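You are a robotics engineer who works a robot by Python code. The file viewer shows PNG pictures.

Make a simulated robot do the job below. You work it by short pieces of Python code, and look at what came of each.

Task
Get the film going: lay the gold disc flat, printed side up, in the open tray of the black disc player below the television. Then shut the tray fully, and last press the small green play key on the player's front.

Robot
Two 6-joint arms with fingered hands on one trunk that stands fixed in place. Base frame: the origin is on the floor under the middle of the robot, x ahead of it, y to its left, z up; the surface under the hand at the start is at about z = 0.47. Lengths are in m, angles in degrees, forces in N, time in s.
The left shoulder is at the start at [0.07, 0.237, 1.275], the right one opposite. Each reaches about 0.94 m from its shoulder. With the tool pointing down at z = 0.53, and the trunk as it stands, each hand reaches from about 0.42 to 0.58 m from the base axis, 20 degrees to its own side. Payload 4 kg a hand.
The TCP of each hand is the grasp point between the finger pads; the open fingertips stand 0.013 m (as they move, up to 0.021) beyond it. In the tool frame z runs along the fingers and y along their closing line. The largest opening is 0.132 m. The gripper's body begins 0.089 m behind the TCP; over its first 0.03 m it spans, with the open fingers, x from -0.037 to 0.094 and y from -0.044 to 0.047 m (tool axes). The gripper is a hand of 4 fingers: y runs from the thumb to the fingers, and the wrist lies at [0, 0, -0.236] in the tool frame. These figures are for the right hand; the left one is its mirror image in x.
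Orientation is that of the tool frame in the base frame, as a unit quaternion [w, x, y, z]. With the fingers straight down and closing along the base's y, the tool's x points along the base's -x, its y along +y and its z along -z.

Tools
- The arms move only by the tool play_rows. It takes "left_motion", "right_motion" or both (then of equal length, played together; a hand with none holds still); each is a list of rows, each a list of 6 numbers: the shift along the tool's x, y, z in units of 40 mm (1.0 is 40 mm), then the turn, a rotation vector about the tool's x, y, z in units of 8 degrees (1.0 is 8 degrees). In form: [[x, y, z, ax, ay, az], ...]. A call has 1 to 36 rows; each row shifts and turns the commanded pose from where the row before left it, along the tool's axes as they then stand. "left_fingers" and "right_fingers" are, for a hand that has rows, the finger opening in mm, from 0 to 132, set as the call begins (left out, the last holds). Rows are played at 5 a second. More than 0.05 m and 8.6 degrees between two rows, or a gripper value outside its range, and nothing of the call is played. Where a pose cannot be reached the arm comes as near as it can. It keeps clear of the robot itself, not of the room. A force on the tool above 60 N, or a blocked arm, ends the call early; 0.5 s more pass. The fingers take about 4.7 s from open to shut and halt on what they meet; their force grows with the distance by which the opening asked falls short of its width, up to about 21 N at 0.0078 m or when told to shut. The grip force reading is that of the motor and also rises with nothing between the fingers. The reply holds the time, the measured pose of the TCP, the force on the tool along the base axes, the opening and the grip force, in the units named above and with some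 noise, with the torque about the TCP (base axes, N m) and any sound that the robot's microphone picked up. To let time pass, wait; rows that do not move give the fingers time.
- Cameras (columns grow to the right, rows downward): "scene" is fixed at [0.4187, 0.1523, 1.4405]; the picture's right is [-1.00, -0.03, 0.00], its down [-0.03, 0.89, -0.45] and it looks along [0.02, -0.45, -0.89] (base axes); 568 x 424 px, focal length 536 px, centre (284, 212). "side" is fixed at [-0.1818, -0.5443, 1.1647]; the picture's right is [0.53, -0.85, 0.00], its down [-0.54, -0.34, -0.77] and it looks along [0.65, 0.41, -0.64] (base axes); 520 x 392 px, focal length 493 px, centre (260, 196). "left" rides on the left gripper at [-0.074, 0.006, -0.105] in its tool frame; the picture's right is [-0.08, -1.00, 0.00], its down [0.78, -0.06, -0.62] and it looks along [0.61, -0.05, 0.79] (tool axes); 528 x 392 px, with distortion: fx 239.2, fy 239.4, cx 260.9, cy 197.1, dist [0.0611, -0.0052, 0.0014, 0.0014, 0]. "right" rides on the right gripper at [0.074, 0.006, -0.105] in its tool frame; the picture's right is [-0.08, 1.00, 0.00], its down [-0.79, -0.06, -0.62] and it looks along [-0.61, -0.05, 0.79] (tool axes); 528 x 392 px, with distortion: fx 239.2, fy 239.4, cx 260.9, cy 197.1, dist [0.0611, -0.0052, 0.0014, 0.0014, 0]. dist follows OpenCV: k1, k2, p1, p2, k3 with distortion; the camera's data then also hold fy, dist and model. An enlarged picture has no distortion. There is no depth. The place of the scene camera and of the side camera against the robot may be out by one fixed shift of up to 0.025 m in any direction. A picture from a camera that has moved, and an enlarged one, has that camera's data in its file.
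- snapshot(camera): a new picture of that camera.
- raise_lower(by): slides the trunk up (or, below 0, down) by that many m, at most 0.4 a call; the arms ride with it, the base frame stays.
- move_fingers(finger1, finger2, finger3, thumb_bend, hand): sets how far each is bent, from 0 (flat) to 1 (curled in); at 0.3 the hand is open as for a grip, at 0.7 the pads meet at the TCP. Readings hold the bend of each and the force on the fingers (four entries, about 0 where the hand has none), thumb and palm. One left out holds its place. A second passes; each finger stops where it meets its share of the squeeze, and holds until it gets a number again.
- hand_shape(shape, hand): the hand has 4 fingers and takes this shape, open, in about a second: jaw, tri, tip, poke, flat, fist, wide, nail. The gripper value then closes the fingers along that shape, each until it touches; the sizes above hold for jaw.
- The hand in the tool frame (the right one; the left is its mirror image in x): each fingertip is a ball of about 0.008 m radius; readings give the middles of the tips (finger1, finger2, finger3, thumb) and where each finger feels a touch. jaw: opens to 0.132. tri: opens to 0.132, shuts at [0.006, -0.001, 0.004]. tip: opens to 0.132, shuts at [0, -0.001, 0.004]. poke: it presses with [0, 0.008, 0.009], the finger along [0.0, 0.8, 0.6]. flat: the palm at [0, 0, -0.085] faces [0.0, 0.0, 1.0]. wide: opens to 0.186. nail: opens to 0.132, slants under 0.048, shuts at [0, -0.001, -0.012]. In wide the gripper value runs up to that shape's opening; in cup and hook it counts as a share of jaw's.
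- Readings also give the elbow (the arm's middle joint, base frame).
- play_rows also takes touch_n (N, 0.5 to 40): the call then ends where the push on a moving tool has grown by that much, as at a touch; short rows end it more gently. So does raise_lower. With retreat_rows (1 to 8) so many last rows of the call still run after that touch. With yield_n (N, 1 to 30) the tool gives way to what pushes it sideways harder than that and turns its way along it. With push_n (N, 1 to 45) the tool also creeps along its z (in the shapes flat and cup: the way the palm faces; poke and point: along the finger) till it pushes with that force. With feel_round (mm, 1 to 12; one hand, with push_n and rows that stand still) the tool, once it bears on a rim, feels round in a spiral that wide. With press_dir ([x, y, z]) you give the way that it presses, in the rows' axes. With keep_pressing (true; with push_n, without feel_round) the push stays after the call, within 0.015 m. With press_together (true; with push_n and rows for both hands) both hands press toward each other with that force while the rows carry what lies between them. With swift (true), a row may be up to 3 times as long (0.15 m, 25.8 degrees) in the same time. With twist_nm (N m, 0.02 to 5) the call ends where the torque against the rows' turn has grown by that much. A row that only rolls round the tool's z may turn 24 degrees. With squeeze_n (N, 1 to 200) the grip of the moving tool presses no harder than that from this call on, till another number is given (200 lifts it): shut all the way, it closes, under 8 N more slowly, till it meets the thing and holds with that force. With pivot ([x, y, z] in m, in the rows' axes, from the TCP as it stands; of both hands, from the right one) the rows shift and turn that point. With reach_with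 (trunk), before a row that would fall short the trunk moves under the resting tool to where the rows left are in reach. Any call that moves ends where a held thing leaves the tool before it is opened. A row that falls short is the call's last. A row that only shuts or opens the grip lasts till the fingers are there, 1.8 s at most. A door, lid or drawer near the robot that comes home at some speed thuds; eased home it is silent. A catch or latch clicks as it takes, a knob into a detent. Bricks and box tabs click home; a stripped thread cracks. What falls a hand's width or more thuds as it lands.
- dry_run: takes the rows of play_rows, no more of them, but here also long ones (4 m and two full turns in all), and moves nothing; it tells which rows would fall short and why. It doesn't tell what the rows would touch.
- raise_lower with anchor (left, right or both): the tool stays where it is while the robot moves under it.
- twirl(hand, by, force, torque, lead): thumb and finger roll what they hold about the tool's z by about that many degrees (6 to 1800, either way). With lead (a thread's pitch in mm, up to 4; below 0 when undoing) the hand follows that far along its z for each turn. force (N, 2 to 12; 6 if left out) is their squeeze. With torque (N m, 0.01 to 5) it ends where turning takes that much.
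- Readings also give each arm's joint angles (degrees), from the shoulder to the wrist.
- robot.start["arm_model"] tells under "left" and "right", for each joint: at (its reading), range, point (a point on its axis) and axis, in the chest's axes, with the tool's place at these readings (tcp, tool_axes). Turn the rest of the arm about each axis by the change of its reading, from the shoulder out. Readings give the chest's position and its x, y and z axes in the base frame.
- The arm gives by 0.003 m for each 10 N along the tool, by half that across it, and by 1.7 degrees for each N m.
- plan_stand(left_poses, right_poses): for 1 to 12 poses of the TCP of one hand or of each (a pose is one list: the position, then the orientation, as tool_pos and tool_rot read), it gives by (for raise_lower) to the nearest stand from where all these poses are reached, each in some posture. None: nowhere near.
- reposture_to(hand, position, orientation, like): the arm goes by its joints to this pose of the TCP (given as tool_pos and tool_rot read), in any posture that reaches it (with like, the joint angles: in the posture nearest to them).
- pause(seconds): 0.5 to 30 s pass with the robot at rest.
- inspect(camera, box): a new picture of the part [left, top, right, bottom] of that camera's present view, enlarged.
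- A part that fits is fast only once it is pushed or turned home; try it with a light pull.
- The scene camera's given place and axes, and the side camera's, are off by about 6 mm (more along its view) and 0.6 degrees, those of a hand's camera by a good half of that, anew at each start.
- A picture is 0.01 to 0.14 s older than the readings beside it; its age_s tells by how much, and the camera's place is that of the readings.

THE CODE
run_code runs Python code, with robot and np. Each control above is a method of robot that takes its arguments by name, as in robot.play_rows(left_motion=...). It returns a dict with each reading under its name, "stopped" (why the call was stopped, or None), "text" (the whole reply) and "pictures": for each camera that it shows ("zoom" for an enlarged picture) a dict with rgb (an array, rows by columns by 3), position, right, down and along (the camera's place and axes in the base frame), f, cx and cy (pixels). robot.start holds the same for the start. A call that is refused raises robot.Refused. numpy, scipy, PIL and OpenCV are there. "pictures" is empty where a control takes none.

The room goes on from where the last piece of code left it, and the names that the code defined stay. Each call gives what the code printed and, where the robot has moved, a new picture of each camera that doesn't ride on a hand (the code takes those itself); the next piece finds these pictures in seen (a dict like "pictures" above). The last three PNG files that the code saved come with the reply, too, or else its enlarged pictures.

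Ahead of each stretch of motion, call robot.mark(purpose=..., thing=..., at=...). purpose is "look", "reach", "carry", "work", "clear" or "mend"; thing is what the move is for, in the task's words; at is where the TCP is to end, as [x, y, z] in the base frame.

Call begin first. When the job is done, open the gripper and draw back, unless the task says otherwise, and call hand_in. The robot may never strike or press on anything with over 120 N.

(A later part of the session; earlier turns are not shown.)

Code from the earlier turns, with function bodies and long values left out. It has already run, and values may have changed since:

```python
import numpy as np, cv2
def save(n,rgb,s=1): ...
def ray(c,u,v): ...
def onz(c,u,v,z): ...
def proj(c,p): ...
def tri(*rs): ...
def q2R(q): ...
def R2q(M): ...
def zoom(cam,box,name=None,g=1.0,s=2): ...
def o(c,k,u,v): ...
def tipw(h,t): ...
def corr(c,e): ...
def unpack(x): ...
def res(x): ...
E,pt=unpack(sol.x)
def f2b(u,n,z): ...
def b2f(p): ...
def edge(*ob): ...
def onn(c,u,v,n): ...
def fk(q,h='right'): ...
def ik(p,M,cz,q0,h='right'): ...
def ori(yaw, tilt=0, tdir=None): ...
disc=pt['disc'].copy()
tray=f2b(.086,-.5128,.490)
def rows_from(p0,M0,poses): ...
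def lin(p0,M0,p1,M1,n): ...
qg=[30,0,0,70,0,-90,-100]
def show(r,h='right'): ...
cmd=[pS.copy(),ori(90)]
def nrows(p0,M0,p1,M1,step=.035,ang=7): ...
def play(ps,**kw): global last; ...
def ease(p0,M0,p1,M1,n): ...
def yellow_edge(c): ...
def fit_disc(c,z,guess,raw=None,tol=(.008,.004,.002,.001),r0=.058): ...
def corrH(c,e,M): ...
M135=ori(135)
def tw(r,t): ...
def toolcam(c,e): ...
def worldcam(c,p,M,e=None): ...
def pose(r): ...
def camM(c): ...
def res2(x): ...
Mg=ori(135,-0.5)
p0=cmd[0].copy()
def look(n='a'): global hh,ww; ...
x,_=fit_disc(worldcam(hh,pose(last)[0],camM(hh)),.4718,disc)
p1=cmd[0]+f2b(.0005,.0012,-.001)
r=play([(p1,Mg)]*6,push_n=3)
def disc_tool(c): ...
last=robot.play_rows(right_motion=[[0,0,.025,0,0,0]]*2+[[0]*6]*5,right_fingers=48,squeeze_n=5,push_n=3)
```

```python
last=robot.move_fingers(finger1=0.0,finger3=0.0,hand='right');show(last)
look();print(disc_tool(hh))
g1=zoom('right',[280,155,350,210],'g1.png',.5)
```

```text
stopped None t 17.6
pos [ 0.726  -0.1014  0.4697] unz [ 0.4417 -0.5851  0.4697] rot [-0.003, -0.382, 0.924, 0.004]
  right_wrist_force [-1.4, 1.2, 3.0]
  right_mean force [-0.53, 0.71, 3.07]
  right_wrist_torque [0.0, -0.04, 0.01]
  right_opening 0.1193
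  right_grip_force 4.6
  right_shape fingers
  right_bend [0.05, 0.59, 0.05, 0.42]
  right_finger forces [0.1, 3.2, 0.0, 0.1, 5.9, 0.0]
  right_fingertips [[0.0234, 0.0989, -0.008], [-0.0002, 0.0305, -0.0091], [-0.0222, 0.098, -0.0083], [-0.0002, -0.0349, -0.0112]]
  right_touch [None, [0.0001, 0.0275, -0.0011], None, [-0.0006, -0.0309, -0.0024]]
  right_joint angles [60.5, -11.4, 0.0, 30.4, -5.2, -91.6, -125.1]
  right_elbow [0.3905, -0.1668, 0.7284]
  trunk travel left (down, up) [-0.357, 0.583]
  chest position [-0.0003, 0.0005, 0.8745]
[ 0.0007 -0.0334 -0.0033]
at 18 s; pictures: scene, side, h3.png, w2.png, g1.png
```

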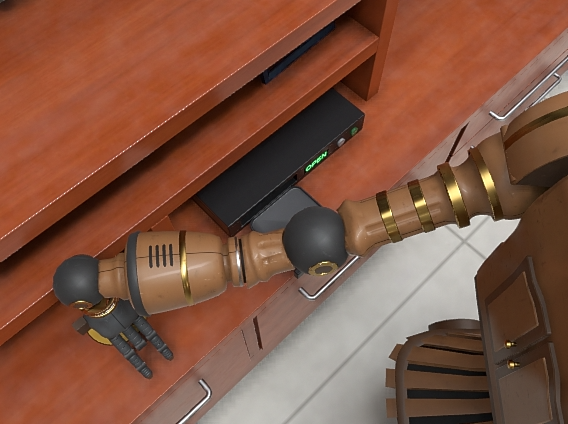

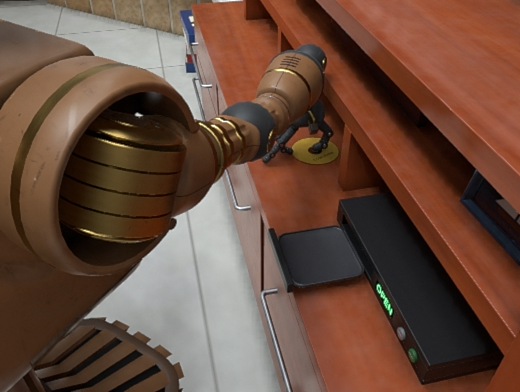

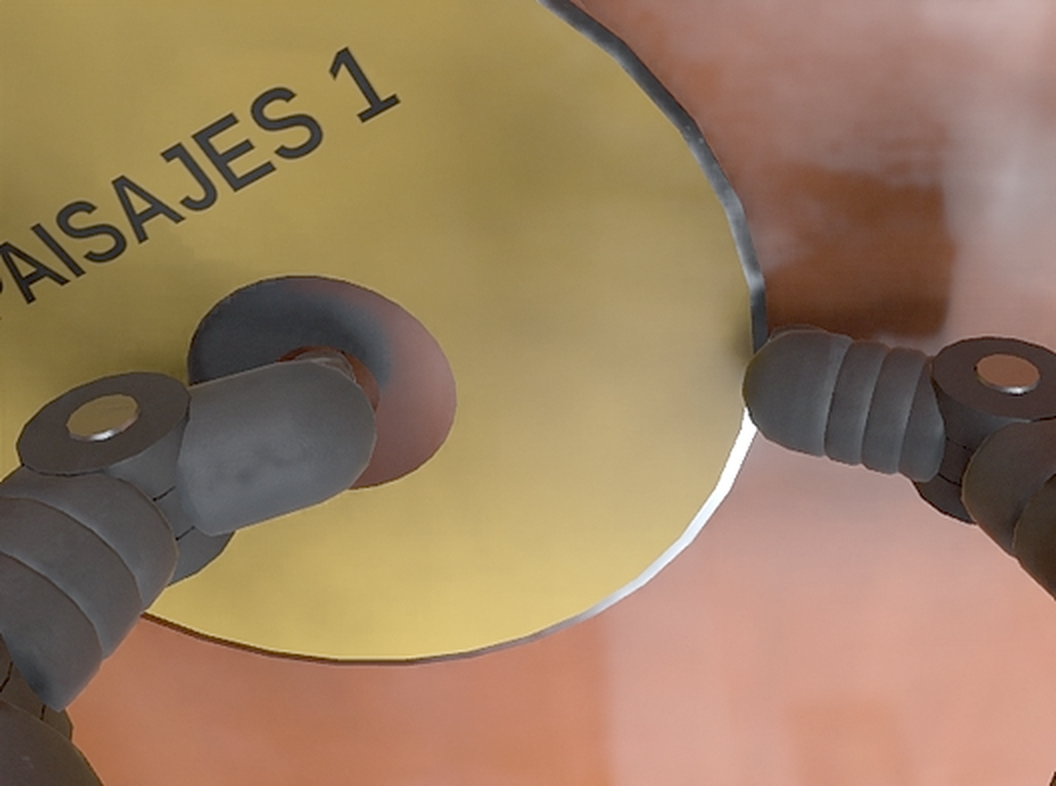

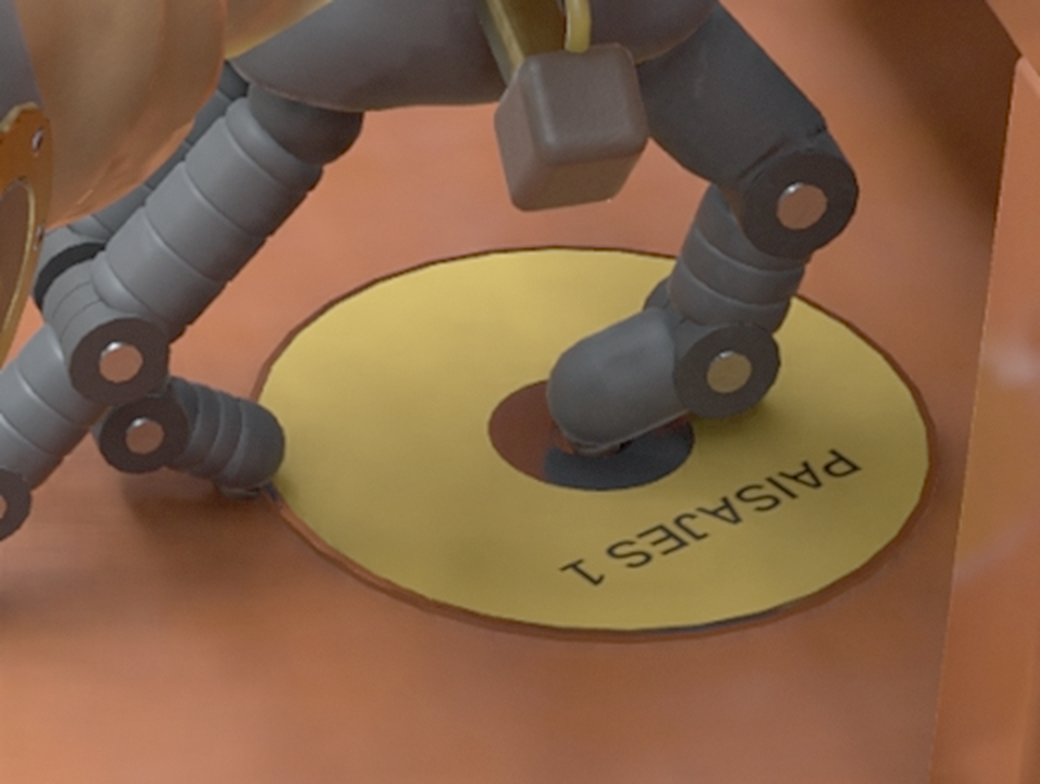

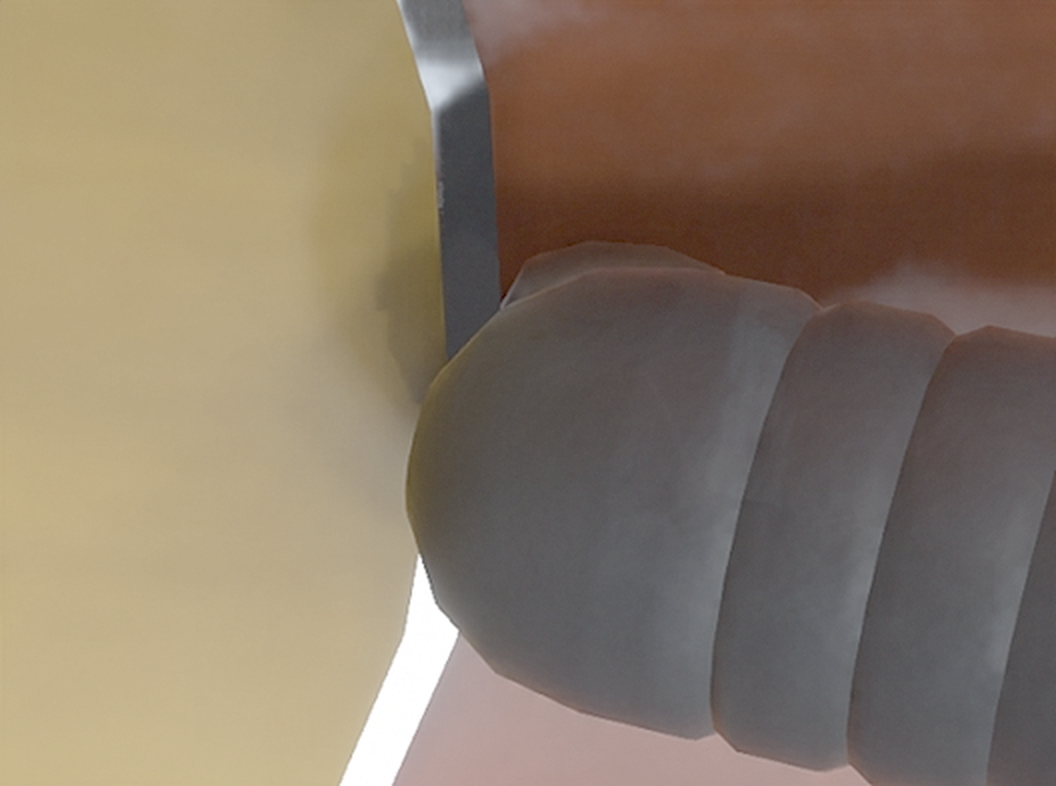

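```python
robot.mark(purpose='carry',thing='gold disc',at=[float(a) for a in tray+[0,.0334,0]])
cmd[0]=pose(last)[0]-[0,0,.001];cmd[1]=Mg.copy()
p0=cmd[0].copy()
r=play([(p0+f2b(0,0,.002),Mg),(p0+f2b(0,0,.005),Mg),(p0+f2b(0,.001,.009),Mg),(p0+f2b(-.001,.003,.012),Mg)]);show(r)
look();print(disc_tool(hh))
```

```text
stopped None t 18.9
pos [ 0.723  -0.1034  0.4814] unz [ 0.4381 -0.5844  0.4814] rot [-0.003, -0.382, 0.924, 0.005]
  right_wrist_force [-0.4, -0.8, -0.1]
  right_wrist_torque [0.0, -0.01, -0.02]
  right_opening 0.12
  right_grip_force 2.5
  right_shape fingers
  right_bend [0.04, 0.59, 0.04, 0.42]
  right_finger forces [0.0, 2.1, 0.1, 0.0, 3.3, 0.1]
  right_fingertips [[0.0227, 0.0992, -0.0088], [-0.0002, 0.0305, -0.0091], [-0.0225, 0.0986, -0.0092], [-0.0002, -0.034, -0.0102]]
  right_touch [None, [0.0002, 0.0274, -0.001], None, [-0.0003, -0.0292, -0.0008]]
  right_joint angles [58.8, -11.7, 0.0, 35.6, -5.6, -95.3, -125.4]
  right_elbow [0.3871, -0.1647, 0.7216]
  right joints allow a turn about the tool's z of [290.0, -40.0]
  trunk travel left (down, up) [-0.358, 0.582]
  chest position [0.0013, 0.0003, 0.8755]
[ 0.0002 -0.0334 -0.0025]
at 19 s; pictures: scene, side, h3.png, w2.png
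```

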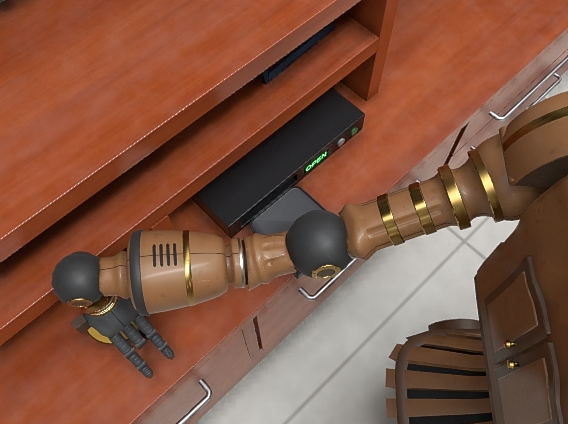

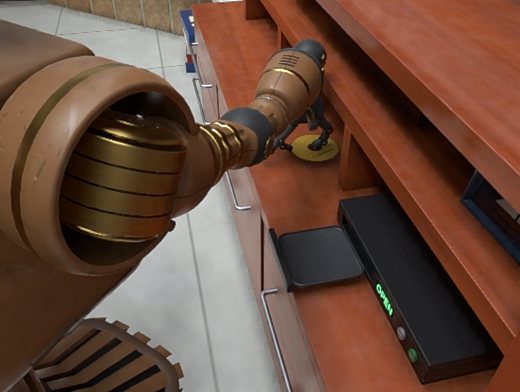

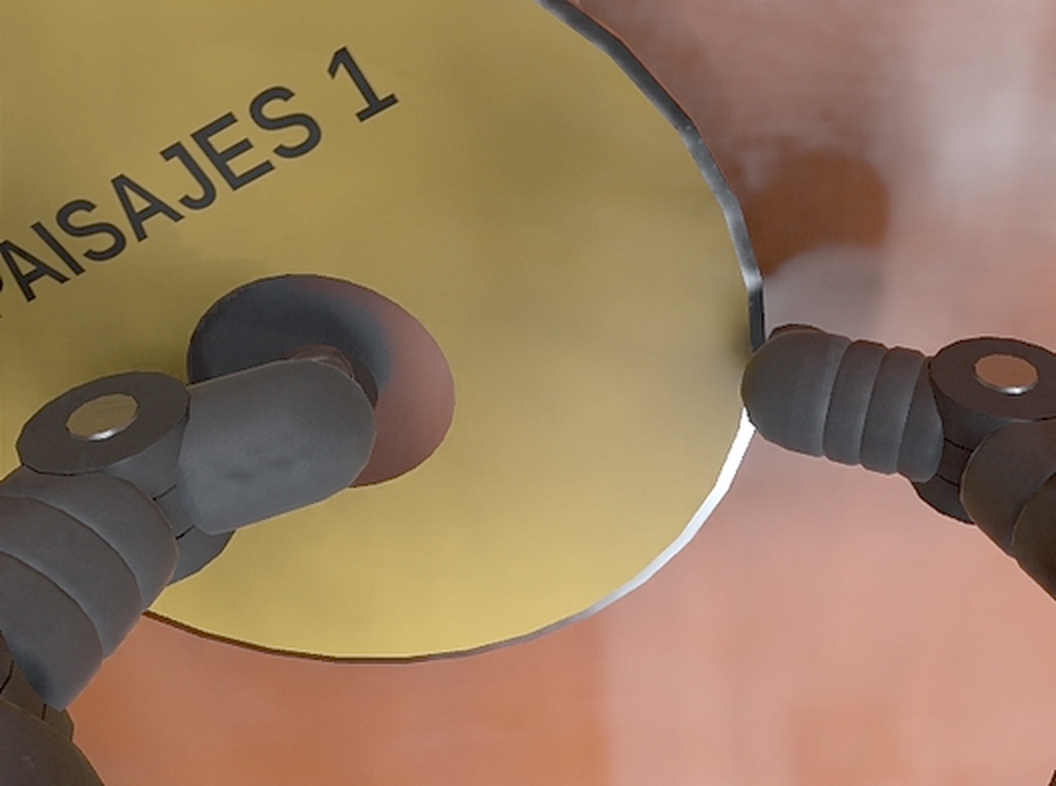

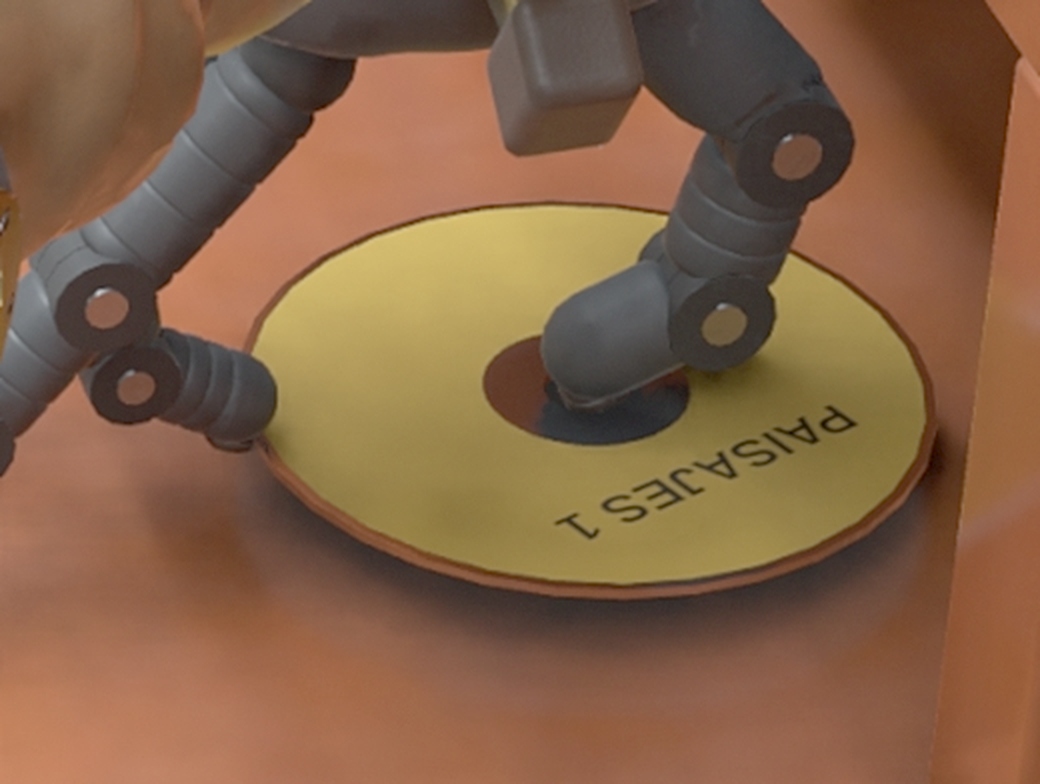

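```python
dT=np.array([.0003,-.0334,0])
Mt=ori(84,0)@(M135.T@Mg)
trayc=f2b(.0857,-.5123,.489)
tests={'hover':(trayc+[0,0,.026]-Mt@dT,Mt),'place':(trayc-Mt@dT,Mt),'up':(trayc+[0,0,.07]-Mt@dT,Mt)}
for lean in[15,25]:
    tests.update({f'push0_{lean}':(f2b(.086,-.40,.505),ori(-45,lean)),f'push1_{lean}':(f2b(.086,-.58,.505),ori(-45,lean)),f'key0_{lean}':(f2b(-.154,-.54,.505),ori(-45,lean)),f'key_{lean}':(f2b(-.154,-.575,.505),ori(-45,lean))})
for cz in[1.10,1.15,1.2]:
    print(cz)
    for n,(p,M) in tests.items():
        q,e,pts=ik(p,M,cz,[10,10,0,90,0,-90,0]);print('  ',n,q.round(0),round(e,4),'elbow',b2f(pts[3]).round(3))
for u in[.38,.36,.34,.32,.30]:
    p=f2b(u,-.52,.485);print(u,[(ik(p,ori(120),cz,qg)[0].round(0)[[1,3,5]],round(ik(p,ori(120),cz,qg)[1],3)) for cz in[.875,1.07,1.1,1.12,1.14]])
```

```text
1.1
   hover [ -3.   6.   0. 100.   6. -97. -83.] 0.0 elbow [-0.134 -0.252  0.743]
   place [ -3.   5.   0.  95.   6. -92. -83.] 0.0 elbow [-0.132 -0.251  0.742]
   up [  -2.    7.    0.  106.    7. -104.  -82.] 0.0 elbow [-0.135 -0.259  0.743]
   push0_15 [-23. -13.   0. 113. -22. -78.  41.] 0.0 elbow [-0.138 -0.081  0.768]
   push1_15 [ -3.  11.   0.  95.   0. -82.  47.] 0.0 elbow [-0.157 -0.277  0.748]
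   key0_15 [-41.  51.   0. 110.  25. -57.  71.] 0.0 elbow [-0.404 -0.326  0.912]
   key_15 [-37.  52.   0. 106.  30. -56.  67.] 0.0 elbow [-0.395 -0.342  0.907]
   push0_25 [-28. -19.   0. 113. -34. -64.  42.] 0.0 elbow [-0.126 -0.039  0.787]
   push1_25 [ -7.   7.   0.  98. -11. -74.  48.] 0.0 elbow [-0.158 -0.24   0.743]
   key0_25 [-44.  45.   0. 112.   7. -54.  77.] 0.0 elbow [-0.406 -0.288  0.896]
   key_25 [-40.  48.   0. 108.  12. -53.  74.] 0.0 elbow [-0.398 -0.311  0.895]
1.15
   hover [ -2.   5.   0.  91.   6. -88. -84.] 0.0 elbow [-0.129 -0.25   0.792]
   place [ -2.   5.   0.  86.   5. -84. -84.] 0.0 elbow [-0.124 -0.252  0.792]
   up [ -3.   6.   0.  99.   6. -96. -83.] 0.0 elbow [-0.134 -0.252  0.793]
   push0_15 [-22. -11.   0. 104. -21. -71.  45.] 0.0 elbow [-0.143 -0.096  0.812]
   push1_15 [ -2.  10.   0.  86.  -1. -74.  46.] 0.0 elbow [-0.146 -0.274  0.796]
   key0_15 [-36.  41.   0. 101.  22. -55.  61.] 0.0 elbow [-0.377 -0.288  0.911]
   key_15 [-31.  42.   0.  96.  26. -55.  57.] 0.0 elbow [-0.367 -0.308  0.907]
   push0_25 [-26. -16.   0. 103. -34. -59.  49.] 0.0 elbow [-0.135 -0.061  0.826]
   push1_25 [ -6.   6.   0.  89. -13. -66.  50.] 0.0 elbow [-0.148 -0.24   0.793]
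   key0_25 [-38.  36.   0. 103.   5. -50.  68.] 0.0 elbow [-0.376 -0.254  0.903]
   key_25 [-35.  38.   0.  99.   9. -49.  66.] 0.0 elbow [-0.369 -0.278  0.9  ]
1.2
   hover [ -1.   4.   0.  81.   5. -80. -85.] 0.0 elbow [-0.119 -0.254  0.843]
   place [  1.   4.   0.  75.   5. -75. -85.] 0.0 elbow [-0.112 -0.259  0.843]
   up [ -2.   5.   0.  90.   5. -87. -84.] 0.0 elbow [-0.128 -0.251  0.842]
   push0_15 [-20.  -9.   0.  94. -21. -64.  49.] 0.0 elbow [-0.141 -0.113  0.856]
   push1_15 [  0.   8.   0.  75.  -2. -65.  47.] 0.0 elbow [-0.131 -0.278  0.846]
   key0_15 [-30.  33.   0.  91.  19. -51.  53.] 0.0 elbow [-0.344 -0.267  0.925]
   key_15 [-26.  35.   0.  86.  23. -50.  50.] 0.0 elbow [-0.333 -0.29   0.922]
   push0_25 [-23. -13.   0.  93. -35. -53.  55.] 0.0 elbow [-0.136 -0.084  0.866]
   push1_25 [ -3.   5.   0.  78. -15. -57.  52.] 0.0 elbow [-0.134 -0.247  0.842]
   key0_25 [-33.  29.   0.  92.   2. -44.  63.] 0.0 elbow [-0.344 -0.237  0.921]
   key_25 [-29.  31.   0.  88.   7. -43.  60.] 0.0 elbow [-0.336 -0.262  0.917]
0.38 [(array([ -16.,   72., -111.]), np.float64(0.0)), (array([-12.,  40., -79.]), np.float64(0.0)), (array([-12.,  27., -71.]), np.float64(0.0)), (array([-11.,  10., -60.]), np.float64(0.003)), (array([-11.,  10., -58.]), np.float64(0.013))]
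0.36 [(array([ -15.,   77., -113.]), np.float64(0.0)), (array([-12.,  48., -83.]), np.float64(0.0)), (array([-11.,  39., -76.]), np.float64(0.0)), (array([-11.,  30., -70.]), np.float64(0.0)), (array([-10.,  10., -59.]), np.float64(0.001))]
0.34 [(array([ -14.,   82., -115.]), np.float64(0.002)), (array([-11.,  55., -85.]), np.float64(0.0)), (array([-10.,  47., -79.]), np.float64(0.0)), (array([-10.,  40., -74.]), np.float64(0.0)), (array([ -9.,  31., -69.]), np.float64(0.0))]
0.32 [(array([ -14.,   86., -115.]), np.float64(0.01)), (array([-10.,  60., -87.]), np.float64(0.0)), (array([ -9.,  53., -82.]), np.float64(0.0)), (array([ -9.,  48., -77.]), np.float64(0.0)), (array([ -9.,  41., -73.]), np.float64(0.0))]
0.3 [(array([ -13.,   89., -115.]), np.float64(0.018)), (array([ -9.,  65., -89.]), np.float64(0.0)), (array([ -8.,  59., -84.]), np.float64(0.0)), (array([ -8.,  54., -80.]), np.float64(0.0)), (array([ -8.,  48., -75.]), np.float64(0.0))]
at 19 s; pictures: none, as the robot has not moved
```

```python
Ma=ori(122)@(M135.T@Mg)
r=play(ease(cmd[0],cmd[1],f2b(.368,-.525,.488),Ma,8));show(r)
if r['stopped'] is None and r['right_finger forces'][1]>1:
    last=robot.raise_lower(by=.225,anchor='right');show(last)
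hh=zoom('right',[110,90,390,290],'h3.png',.6);print(disc_tool(hh))
```

```text
stopped None t 20.8
pos [ 0.6303 -0.1129  0.4879] unz [ 0.3659 -0.5255  0.4879] rot [-0.001, -0.277, 0.961, 0.005]
  right_wrist_force [0.2, -0.3, 0.0]
  right_wrist_torque [0.03, -0.01, -0.02]
  right_opening 0.12
  right_grip_force 2.9
  right_shape fingers
  right_bend [0.04, 0.59, 0.04, 0.42]
  right_finger forces [0.1, 2.1, 0.0, 0.0, 3.0, 0.0]
  right_fingertips [[0.0227, 0.0992, -0.0088], [-0.0002, 0.0305, -0.0091], [-0.0225, 0.0986, -0.0092], [-0.0002, -0.034, -0.0102]]
  right_touch [None, [0.0003, 0.0273, -0.0007], None, [-0.0005, -0.0287, -0.0006]]
  right_joint angles [37.6, -14.7, 0.0, 74.8, -12.1, -113.1, -117.7]
  right_elbow [0.3041, -0.1466, 0.6202]
  right joints allow a turn about the tool's z of [290.0, -50.0]
  trunk travel left (down, up) [-0.358, 0.582]
  chest position [0.0013, 0.0003, 0.8755]
stopped None t 24.5
pos [ 0.6309 -0.1132  0.4867] unz [ 0.3661 -0.5262  0.4867] rot [-0.002, -0.277, 0.961, 0.005]
  right_wrist_force [0.5, -0.5, 0.1]
  right_wrist_torque [0.0, -0.01, -0.03]
  right_opening 0.12
  right_grip_force 2.9
  right_shape fingers
  right_bend [0.04, 0.59, 0.04, 0.42]
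  right_finger forces [0.0, 2.2, 0.0, 0.0, 2.9, 0.0]
  right_fingertips [[0.0227, 0.0992, -0.0088], [-0.0002, 0.0305, -0.0091], [-0.0225, 0.0986, -0.0092], [-0.0002, -0.034, -0.0102]]
  right_touch [None, [-0.0001, 0.0267, -0.0003], None, [-0.0004, -0.0291, -0.0013]]
  right_joint angles [39.2, -10.6, 0.0, 34.4, -8.0, -74.6, -113.1]
  right_elbow [0.3174, -0.1712, 0.8458]
  trunk travel left (down, up) [-0.583, 0.357]
  chest position [0.0007, -0.0001, 1.099]
[-0.0002 -0.0332 -0.0022]
at 24 s; pictures: scene, side, h3.png
```

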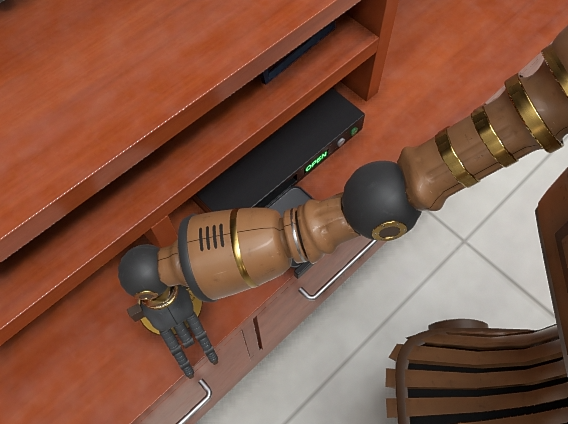

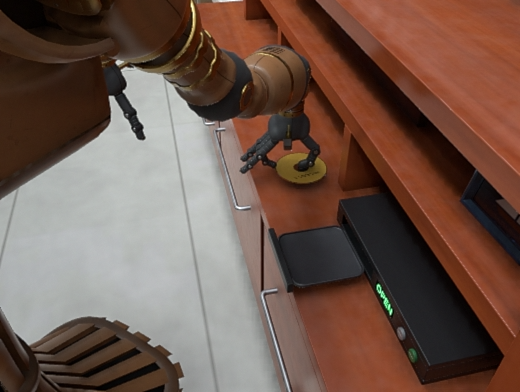

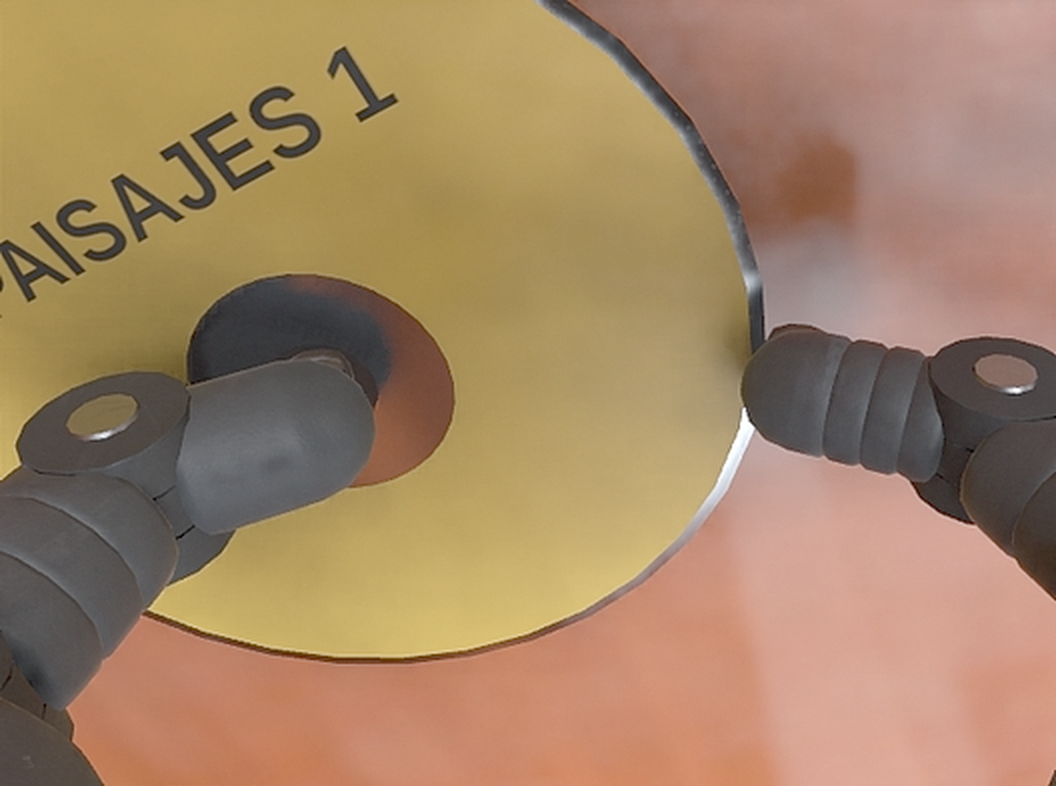

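```python
cmd[0]=f2b(.3662,-.5258,.4873)
c0=b2f(cmd[0]+Ma@dT);c1=b2f(trayc)
n=14;w=np.minimum(1,np.minimum(np.arange(n)+1,n-np.arange(n))/3.5);T=np.cumsum(w)/w.sum()
ps=[]
for t in T:
    s_=np.sin(min(1,t/.5)*np.pi/2)
    M=ori(122+(84-122)*t)@(M135.T@Mg)
    c=f2b(c0[0]+(c1[0]-c0[0])*t,c0[1]+(c1[1]-c0[1])*s_,c0[2]+(.520-c0[2])*s_-.008*max(0,(t-.6)/.4)**2)
    ps.append((c-M@dT,M))
d=robot.dry_run(right_motion=rows_from(cmd[0],cmd[1],ps))['text'];print(d)
if d.startswith('every'):
    r=play(ps);show(r)
    h4=zoom('right',[40,40,400,310],'h4.png',.5);print(disc_tool(h4))
    s4=zoom('side',[250,190,400,310],'s4.png',.6)
    s5=zoom('scene',[215,160,375,290],'s5.png',.6)
```

```text
right hand would fall short: row 4, 5, 6 (row 4: the arm would meet the robot's body; short by 0.009 m and 1.0 degrees; another posture of the arm reaches the last pose; with reach_with the robot looks for a place from which the rows are in reach)
right fingertips at the last pose, as now bent (base frame): [[0.414, -0.168, 0.523], [0.43, -0.238, 0.522], [0.46, -0.173, 0.523], [0.423, -0.303, 0.522]]
at 24 s; pictures: scene, side
```

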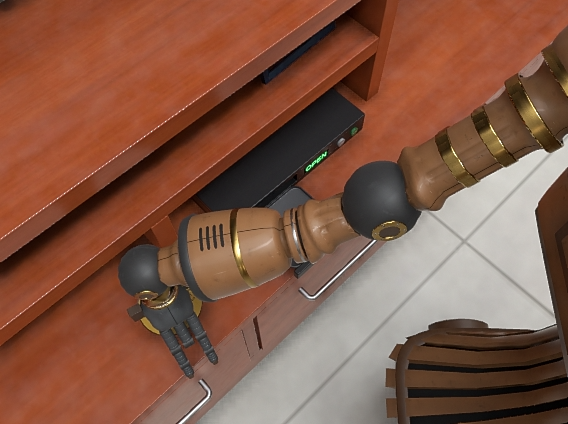

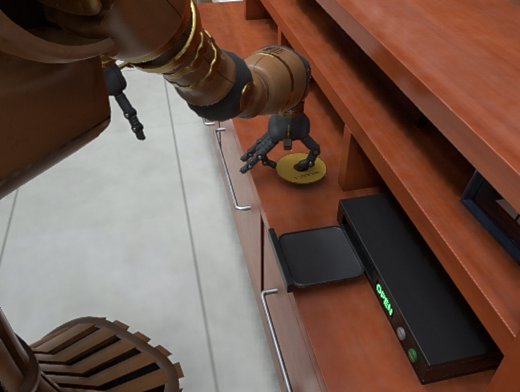

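```python
ps=[]
for t in T:
    M=ori(122+(84-122)*t)@(M135.T@Mg)
    a=min(1,t/.8);sn=a*a*(3-2*a)
    z=c0[2]+(.535-c0[2])*np.sin(min(1,t/.45)*np.pi/2)-.023*max(0,(t-.6)/.4)**2
    c=f2b(c0[0]+(c1[0]-c0[0])*t,c0[1]+(c1[1]-c0[1])*sn,z)
    ps.append((c-M@dT,M))
d=robot.dry_run(right_motion=rows_from(cmd[0],cmd[1],ps))['text'];print(d)
if d.startswith('every'):
    r=play(ps);show(r)
    h4=zoom('right',[40,40,400,310],'h4.png',.5);print(disc_tool(h4))
    s4=zoom('side',[250,190,400,310],'s4.png',.6)
    s5=zoom('scene',[215,160,375,290],'s5.png',.6)
```

```text
every row is in reach
right fingertips at the last pose, as now bent (base frame): [[0.414, -0.168, 0.523], [0.43, -0.238, 0.522], [0.46, -0.173, 0.523], [0.423, -0.303, 0.523]]
stopped None t 27.8
pos [ 0.4256 -0.2683  0.5135] unz [ 0.1112 -0.4907  0.5135] rot [0.0, 0.051, 0.999, 0.005]
  right_wrist_force [0.6, -0.1, -0.7]
  right_wrist_torque [-0.02, 0.02, -0.03]
  right_opening 0.12
  right_grip_force 2.5
  right_shape fingers
  right_bend [0.04, 0.59, 0.04, 0.42]
  right_finger forces [0.0, 2.1, 0.0, 0.0, 2.8, 0.1]
  right_fingertips [[0.0227, 0.0992, -0.0088], [-0.0002, 0.0305, -0.0091], [-0.0225, 0.0986, -0.0092], [-0.0002, -0.034, -0.0102]]
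  right_touch [None, [-0.0006, 0.0273, -0.0009], None, [-0.0002, -0.029, -0.0013]]
  right_joint angles [-3.1, 5.9, 0.0, 99.7, 6.6, -96.6, -83.1]
  right_elbow [0.0818, -0.2709, 0.7407]
  right joints allow a turn about the tool's z of [250.0, -90.0]
  trunk travel left (down, up) [-0.583, 0.357]
  chest position [0.0007, -0.0001, 1.0987]
[ 0.0002 -0.0333 -0.0025]
at 28 s; pictures: scene, side, h4.png, s4.png, s5.png
```

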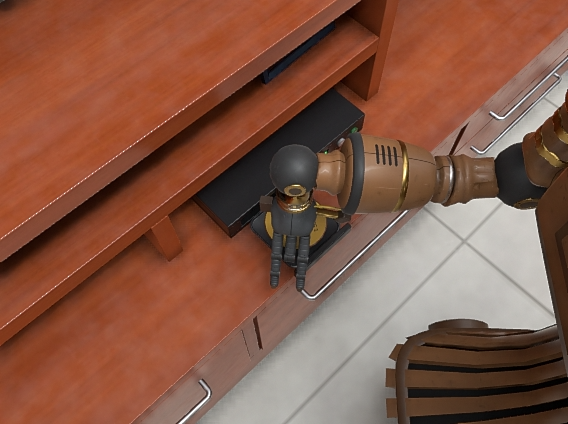

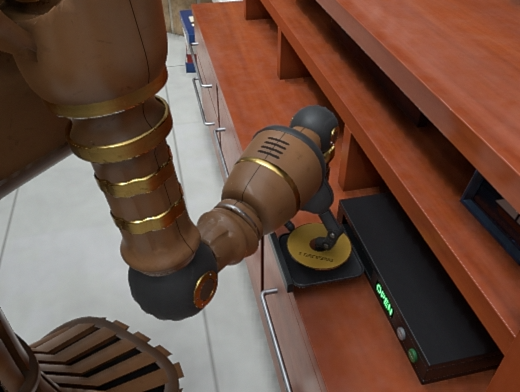

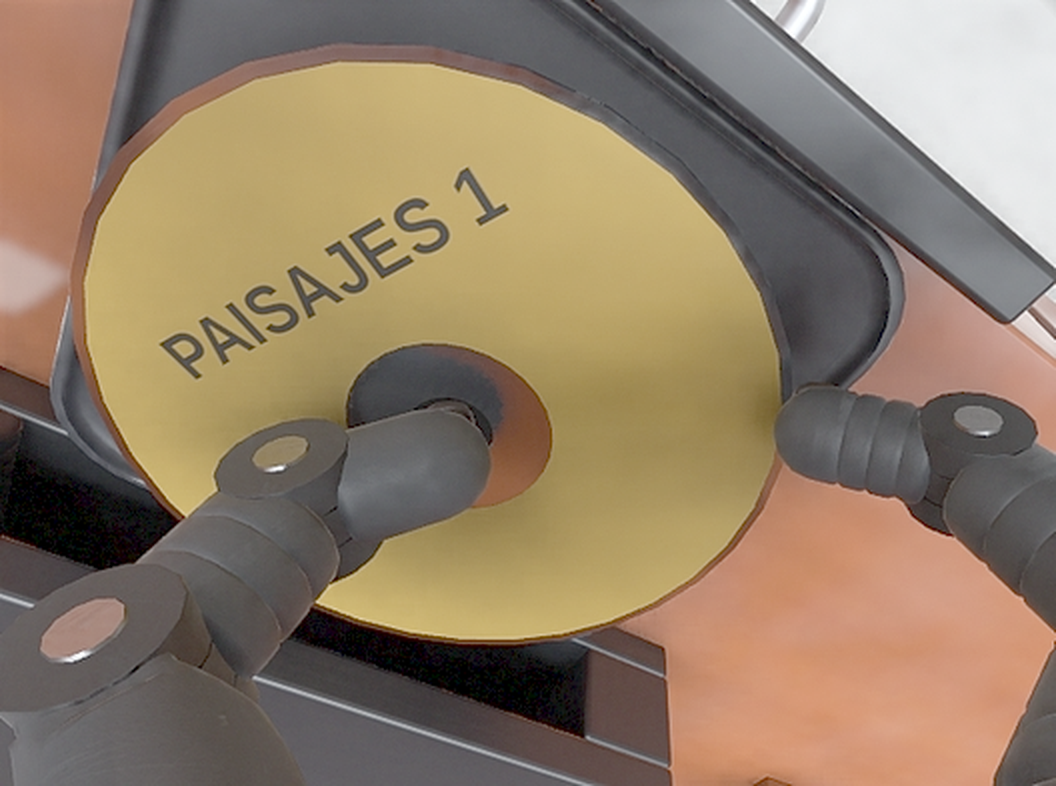

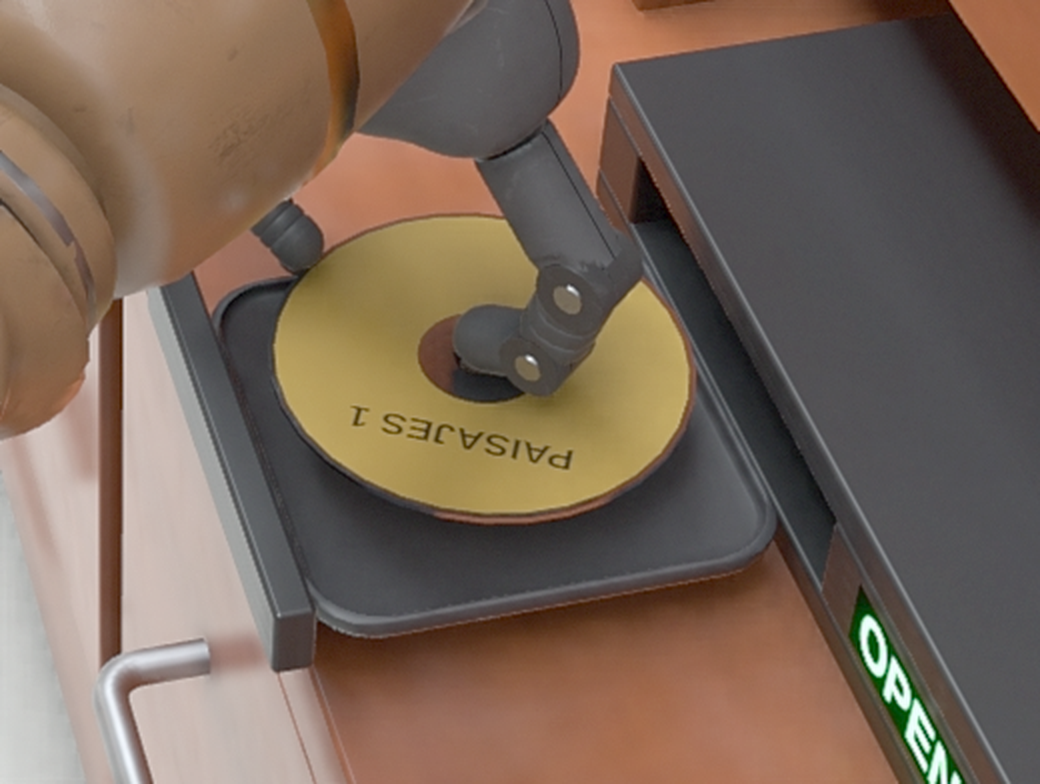

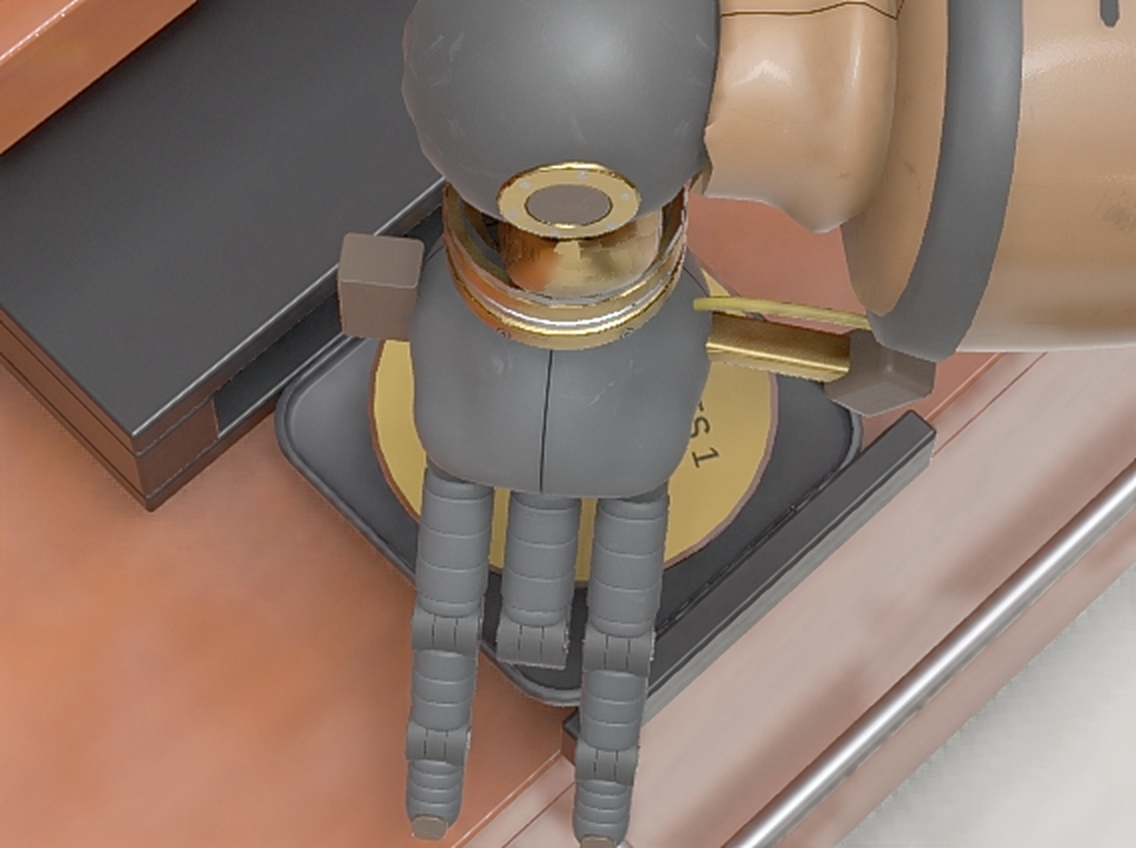

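```python
s4c,s5c=corr(s4,E['D']),corr(s5,E['S'])
p,M=pose(last);dc=p+M@np.array([.0002,-.0333,-.0025]);print('disc by arm',b2f(dc))
for z in[.512,.514,.516,.518]:
    a,_=fit_disc(s4c,z,dc);b,_=fit_disc(s5c,z,dc);print(z,b2f([a[0],a[1],a[2]]),b2f([b[0],b[1],b[2]]))
hw=worldcam(h4,p,camM(h4))
for z in[.491,.493,.495]:
    print(z,'right',b2f(onz(hw,128/2,0,z))[0],b2f(onz(hw,97/2,170/2,z))[0],b2f(onz(hw,62/2,335/2,z))[0],'left',b2f(onz(hw,853/2,383/2,z))[0],'front',b2f(onz(hw,600/2,0,z))[1],b2f(onz(hw,840/2,200/2,z))[1],'back',b2f(onz(hw,140/2,487/2,z))[1])
print(b2f(onz(hw,1007/2,322/2,.5065)),b2f(onz(hw,665/2,648/2,.4705)))
```

```text
disc by arm [ 0.0853 -0.5115  0.5157]
0.512 [ 0.0894 -0.5111  0.058 ] [ 0.0861 -0.5118  0.0574]
0.514 [ 0.0875 -0.5103  0.0578] [ 0.0868 -0.5112  0.0573]
0.516 [ 0.0856 -0.5096  0.0576] [ 0.0874 -0.5105  0.0572]
0.518 [ 0.0837 -0.5088  0.0575] [ 0.088  -0.5099  0.0571]
0.491 right 0.014617378108501286 0.015365142927386836 0.01553103310511181 left 0.15339917322783853 front -0.4444955488401032 -0.4455499902210438 back -0.5855752191710591
0.493 right 0.01548532343063191 0.016221285345123296 0.016384557071353677 left 0.15207655245475424 front -0.4442998940741125 -0.4453376918921384 back -0.5831527280805681
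0.495 right 0.016353268752762547 0.0170774277628597 0.017238081037595488 left 0.1507539316816699 front -0.4441042393081217 -0.445125393563233 back -0.5807302369900771
[ 0.1564 -0.4426  0.5065] [ 0.1901 -0.5883  0.4705]
at 28 s; pictures: none, as the robot has not moved
```

```python
p0=cmd[0].copy();Mt=cmd[1].copy()
ps=[(p0+f2b(-.0012*min(1,d/.01),-.0015*min(1,d/.01),-d),Mt) for d in[.005,.010,.015,.018,.020,.0215,.023,.024,.025,.026,.027,.028,.029,.030]]
r=play(ps,touch_n=2.0);show(r)
h4=zoom('right',[40,40,400,310],'h4.png',.5);print(disc_tool(h4))
s4=zoom('side',[250,190,400,310],'s4.png',.6)
s5=zoom('scene',[215,160,375,290],'s5.png',.6)
```

```text
stopped stopped in row 9 (right hand): the force on the tool changed by as much as was asked; the commanded pose now lies on the row's line, as far along as the tool got t 30.1
pos [ 0.4278 -0.2706  0.4898] unz [ 0.1112 -0.4938  0.4898] rot [0.0, 0.051, 0.999, 0.004]
  right_wrist_force [0.1, -0.5, 1.6]
  right_wrist_torque [-0.06, 0.01, 0.0]
  right_opening 0.119
  right_grip_force 3.7
  right_shape fingers
  right_bend [0.05, 0.59, 0.05, 0.42]
  right_finger forces [0.1, 2.6, 0.0, 0.0, 5.0, 0.1]
  right_fingertips [[0.0234, 0.0983, -0.0073], [-0.0002, 0.0305, -0.0091], [-0.0232, 0.098, -0.0079], [0.0001, -0.0338, -0.0104]]
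  right_touch [None, [0.0, 0.0274, -0.0016], None, [-0.0011, -0.0312, -0.0017]]
  right_joint angles [-2.6, 5.9, 0.0, 95.3, 6.5, -92.7, -83.6]
  right_elbow [0.0853, -0.2756, 0.7459]
  right joints allow a turn about the tool's z of [250.0, -80.0]
  trunk travel left (down, up) [-0.582, 0.358]
  chest position [0.0005, 0.0, 1.0987]
  stopped in row 9 (right hand) the force on the tool changed by as much as was asked; the commanded pose now lies on the row's line, as far along as the tool got
[ 0.0003 -0.0334 -0.0028]
at 30 s; pictures: scene, side, h4.png, s4.png, s5.png
```

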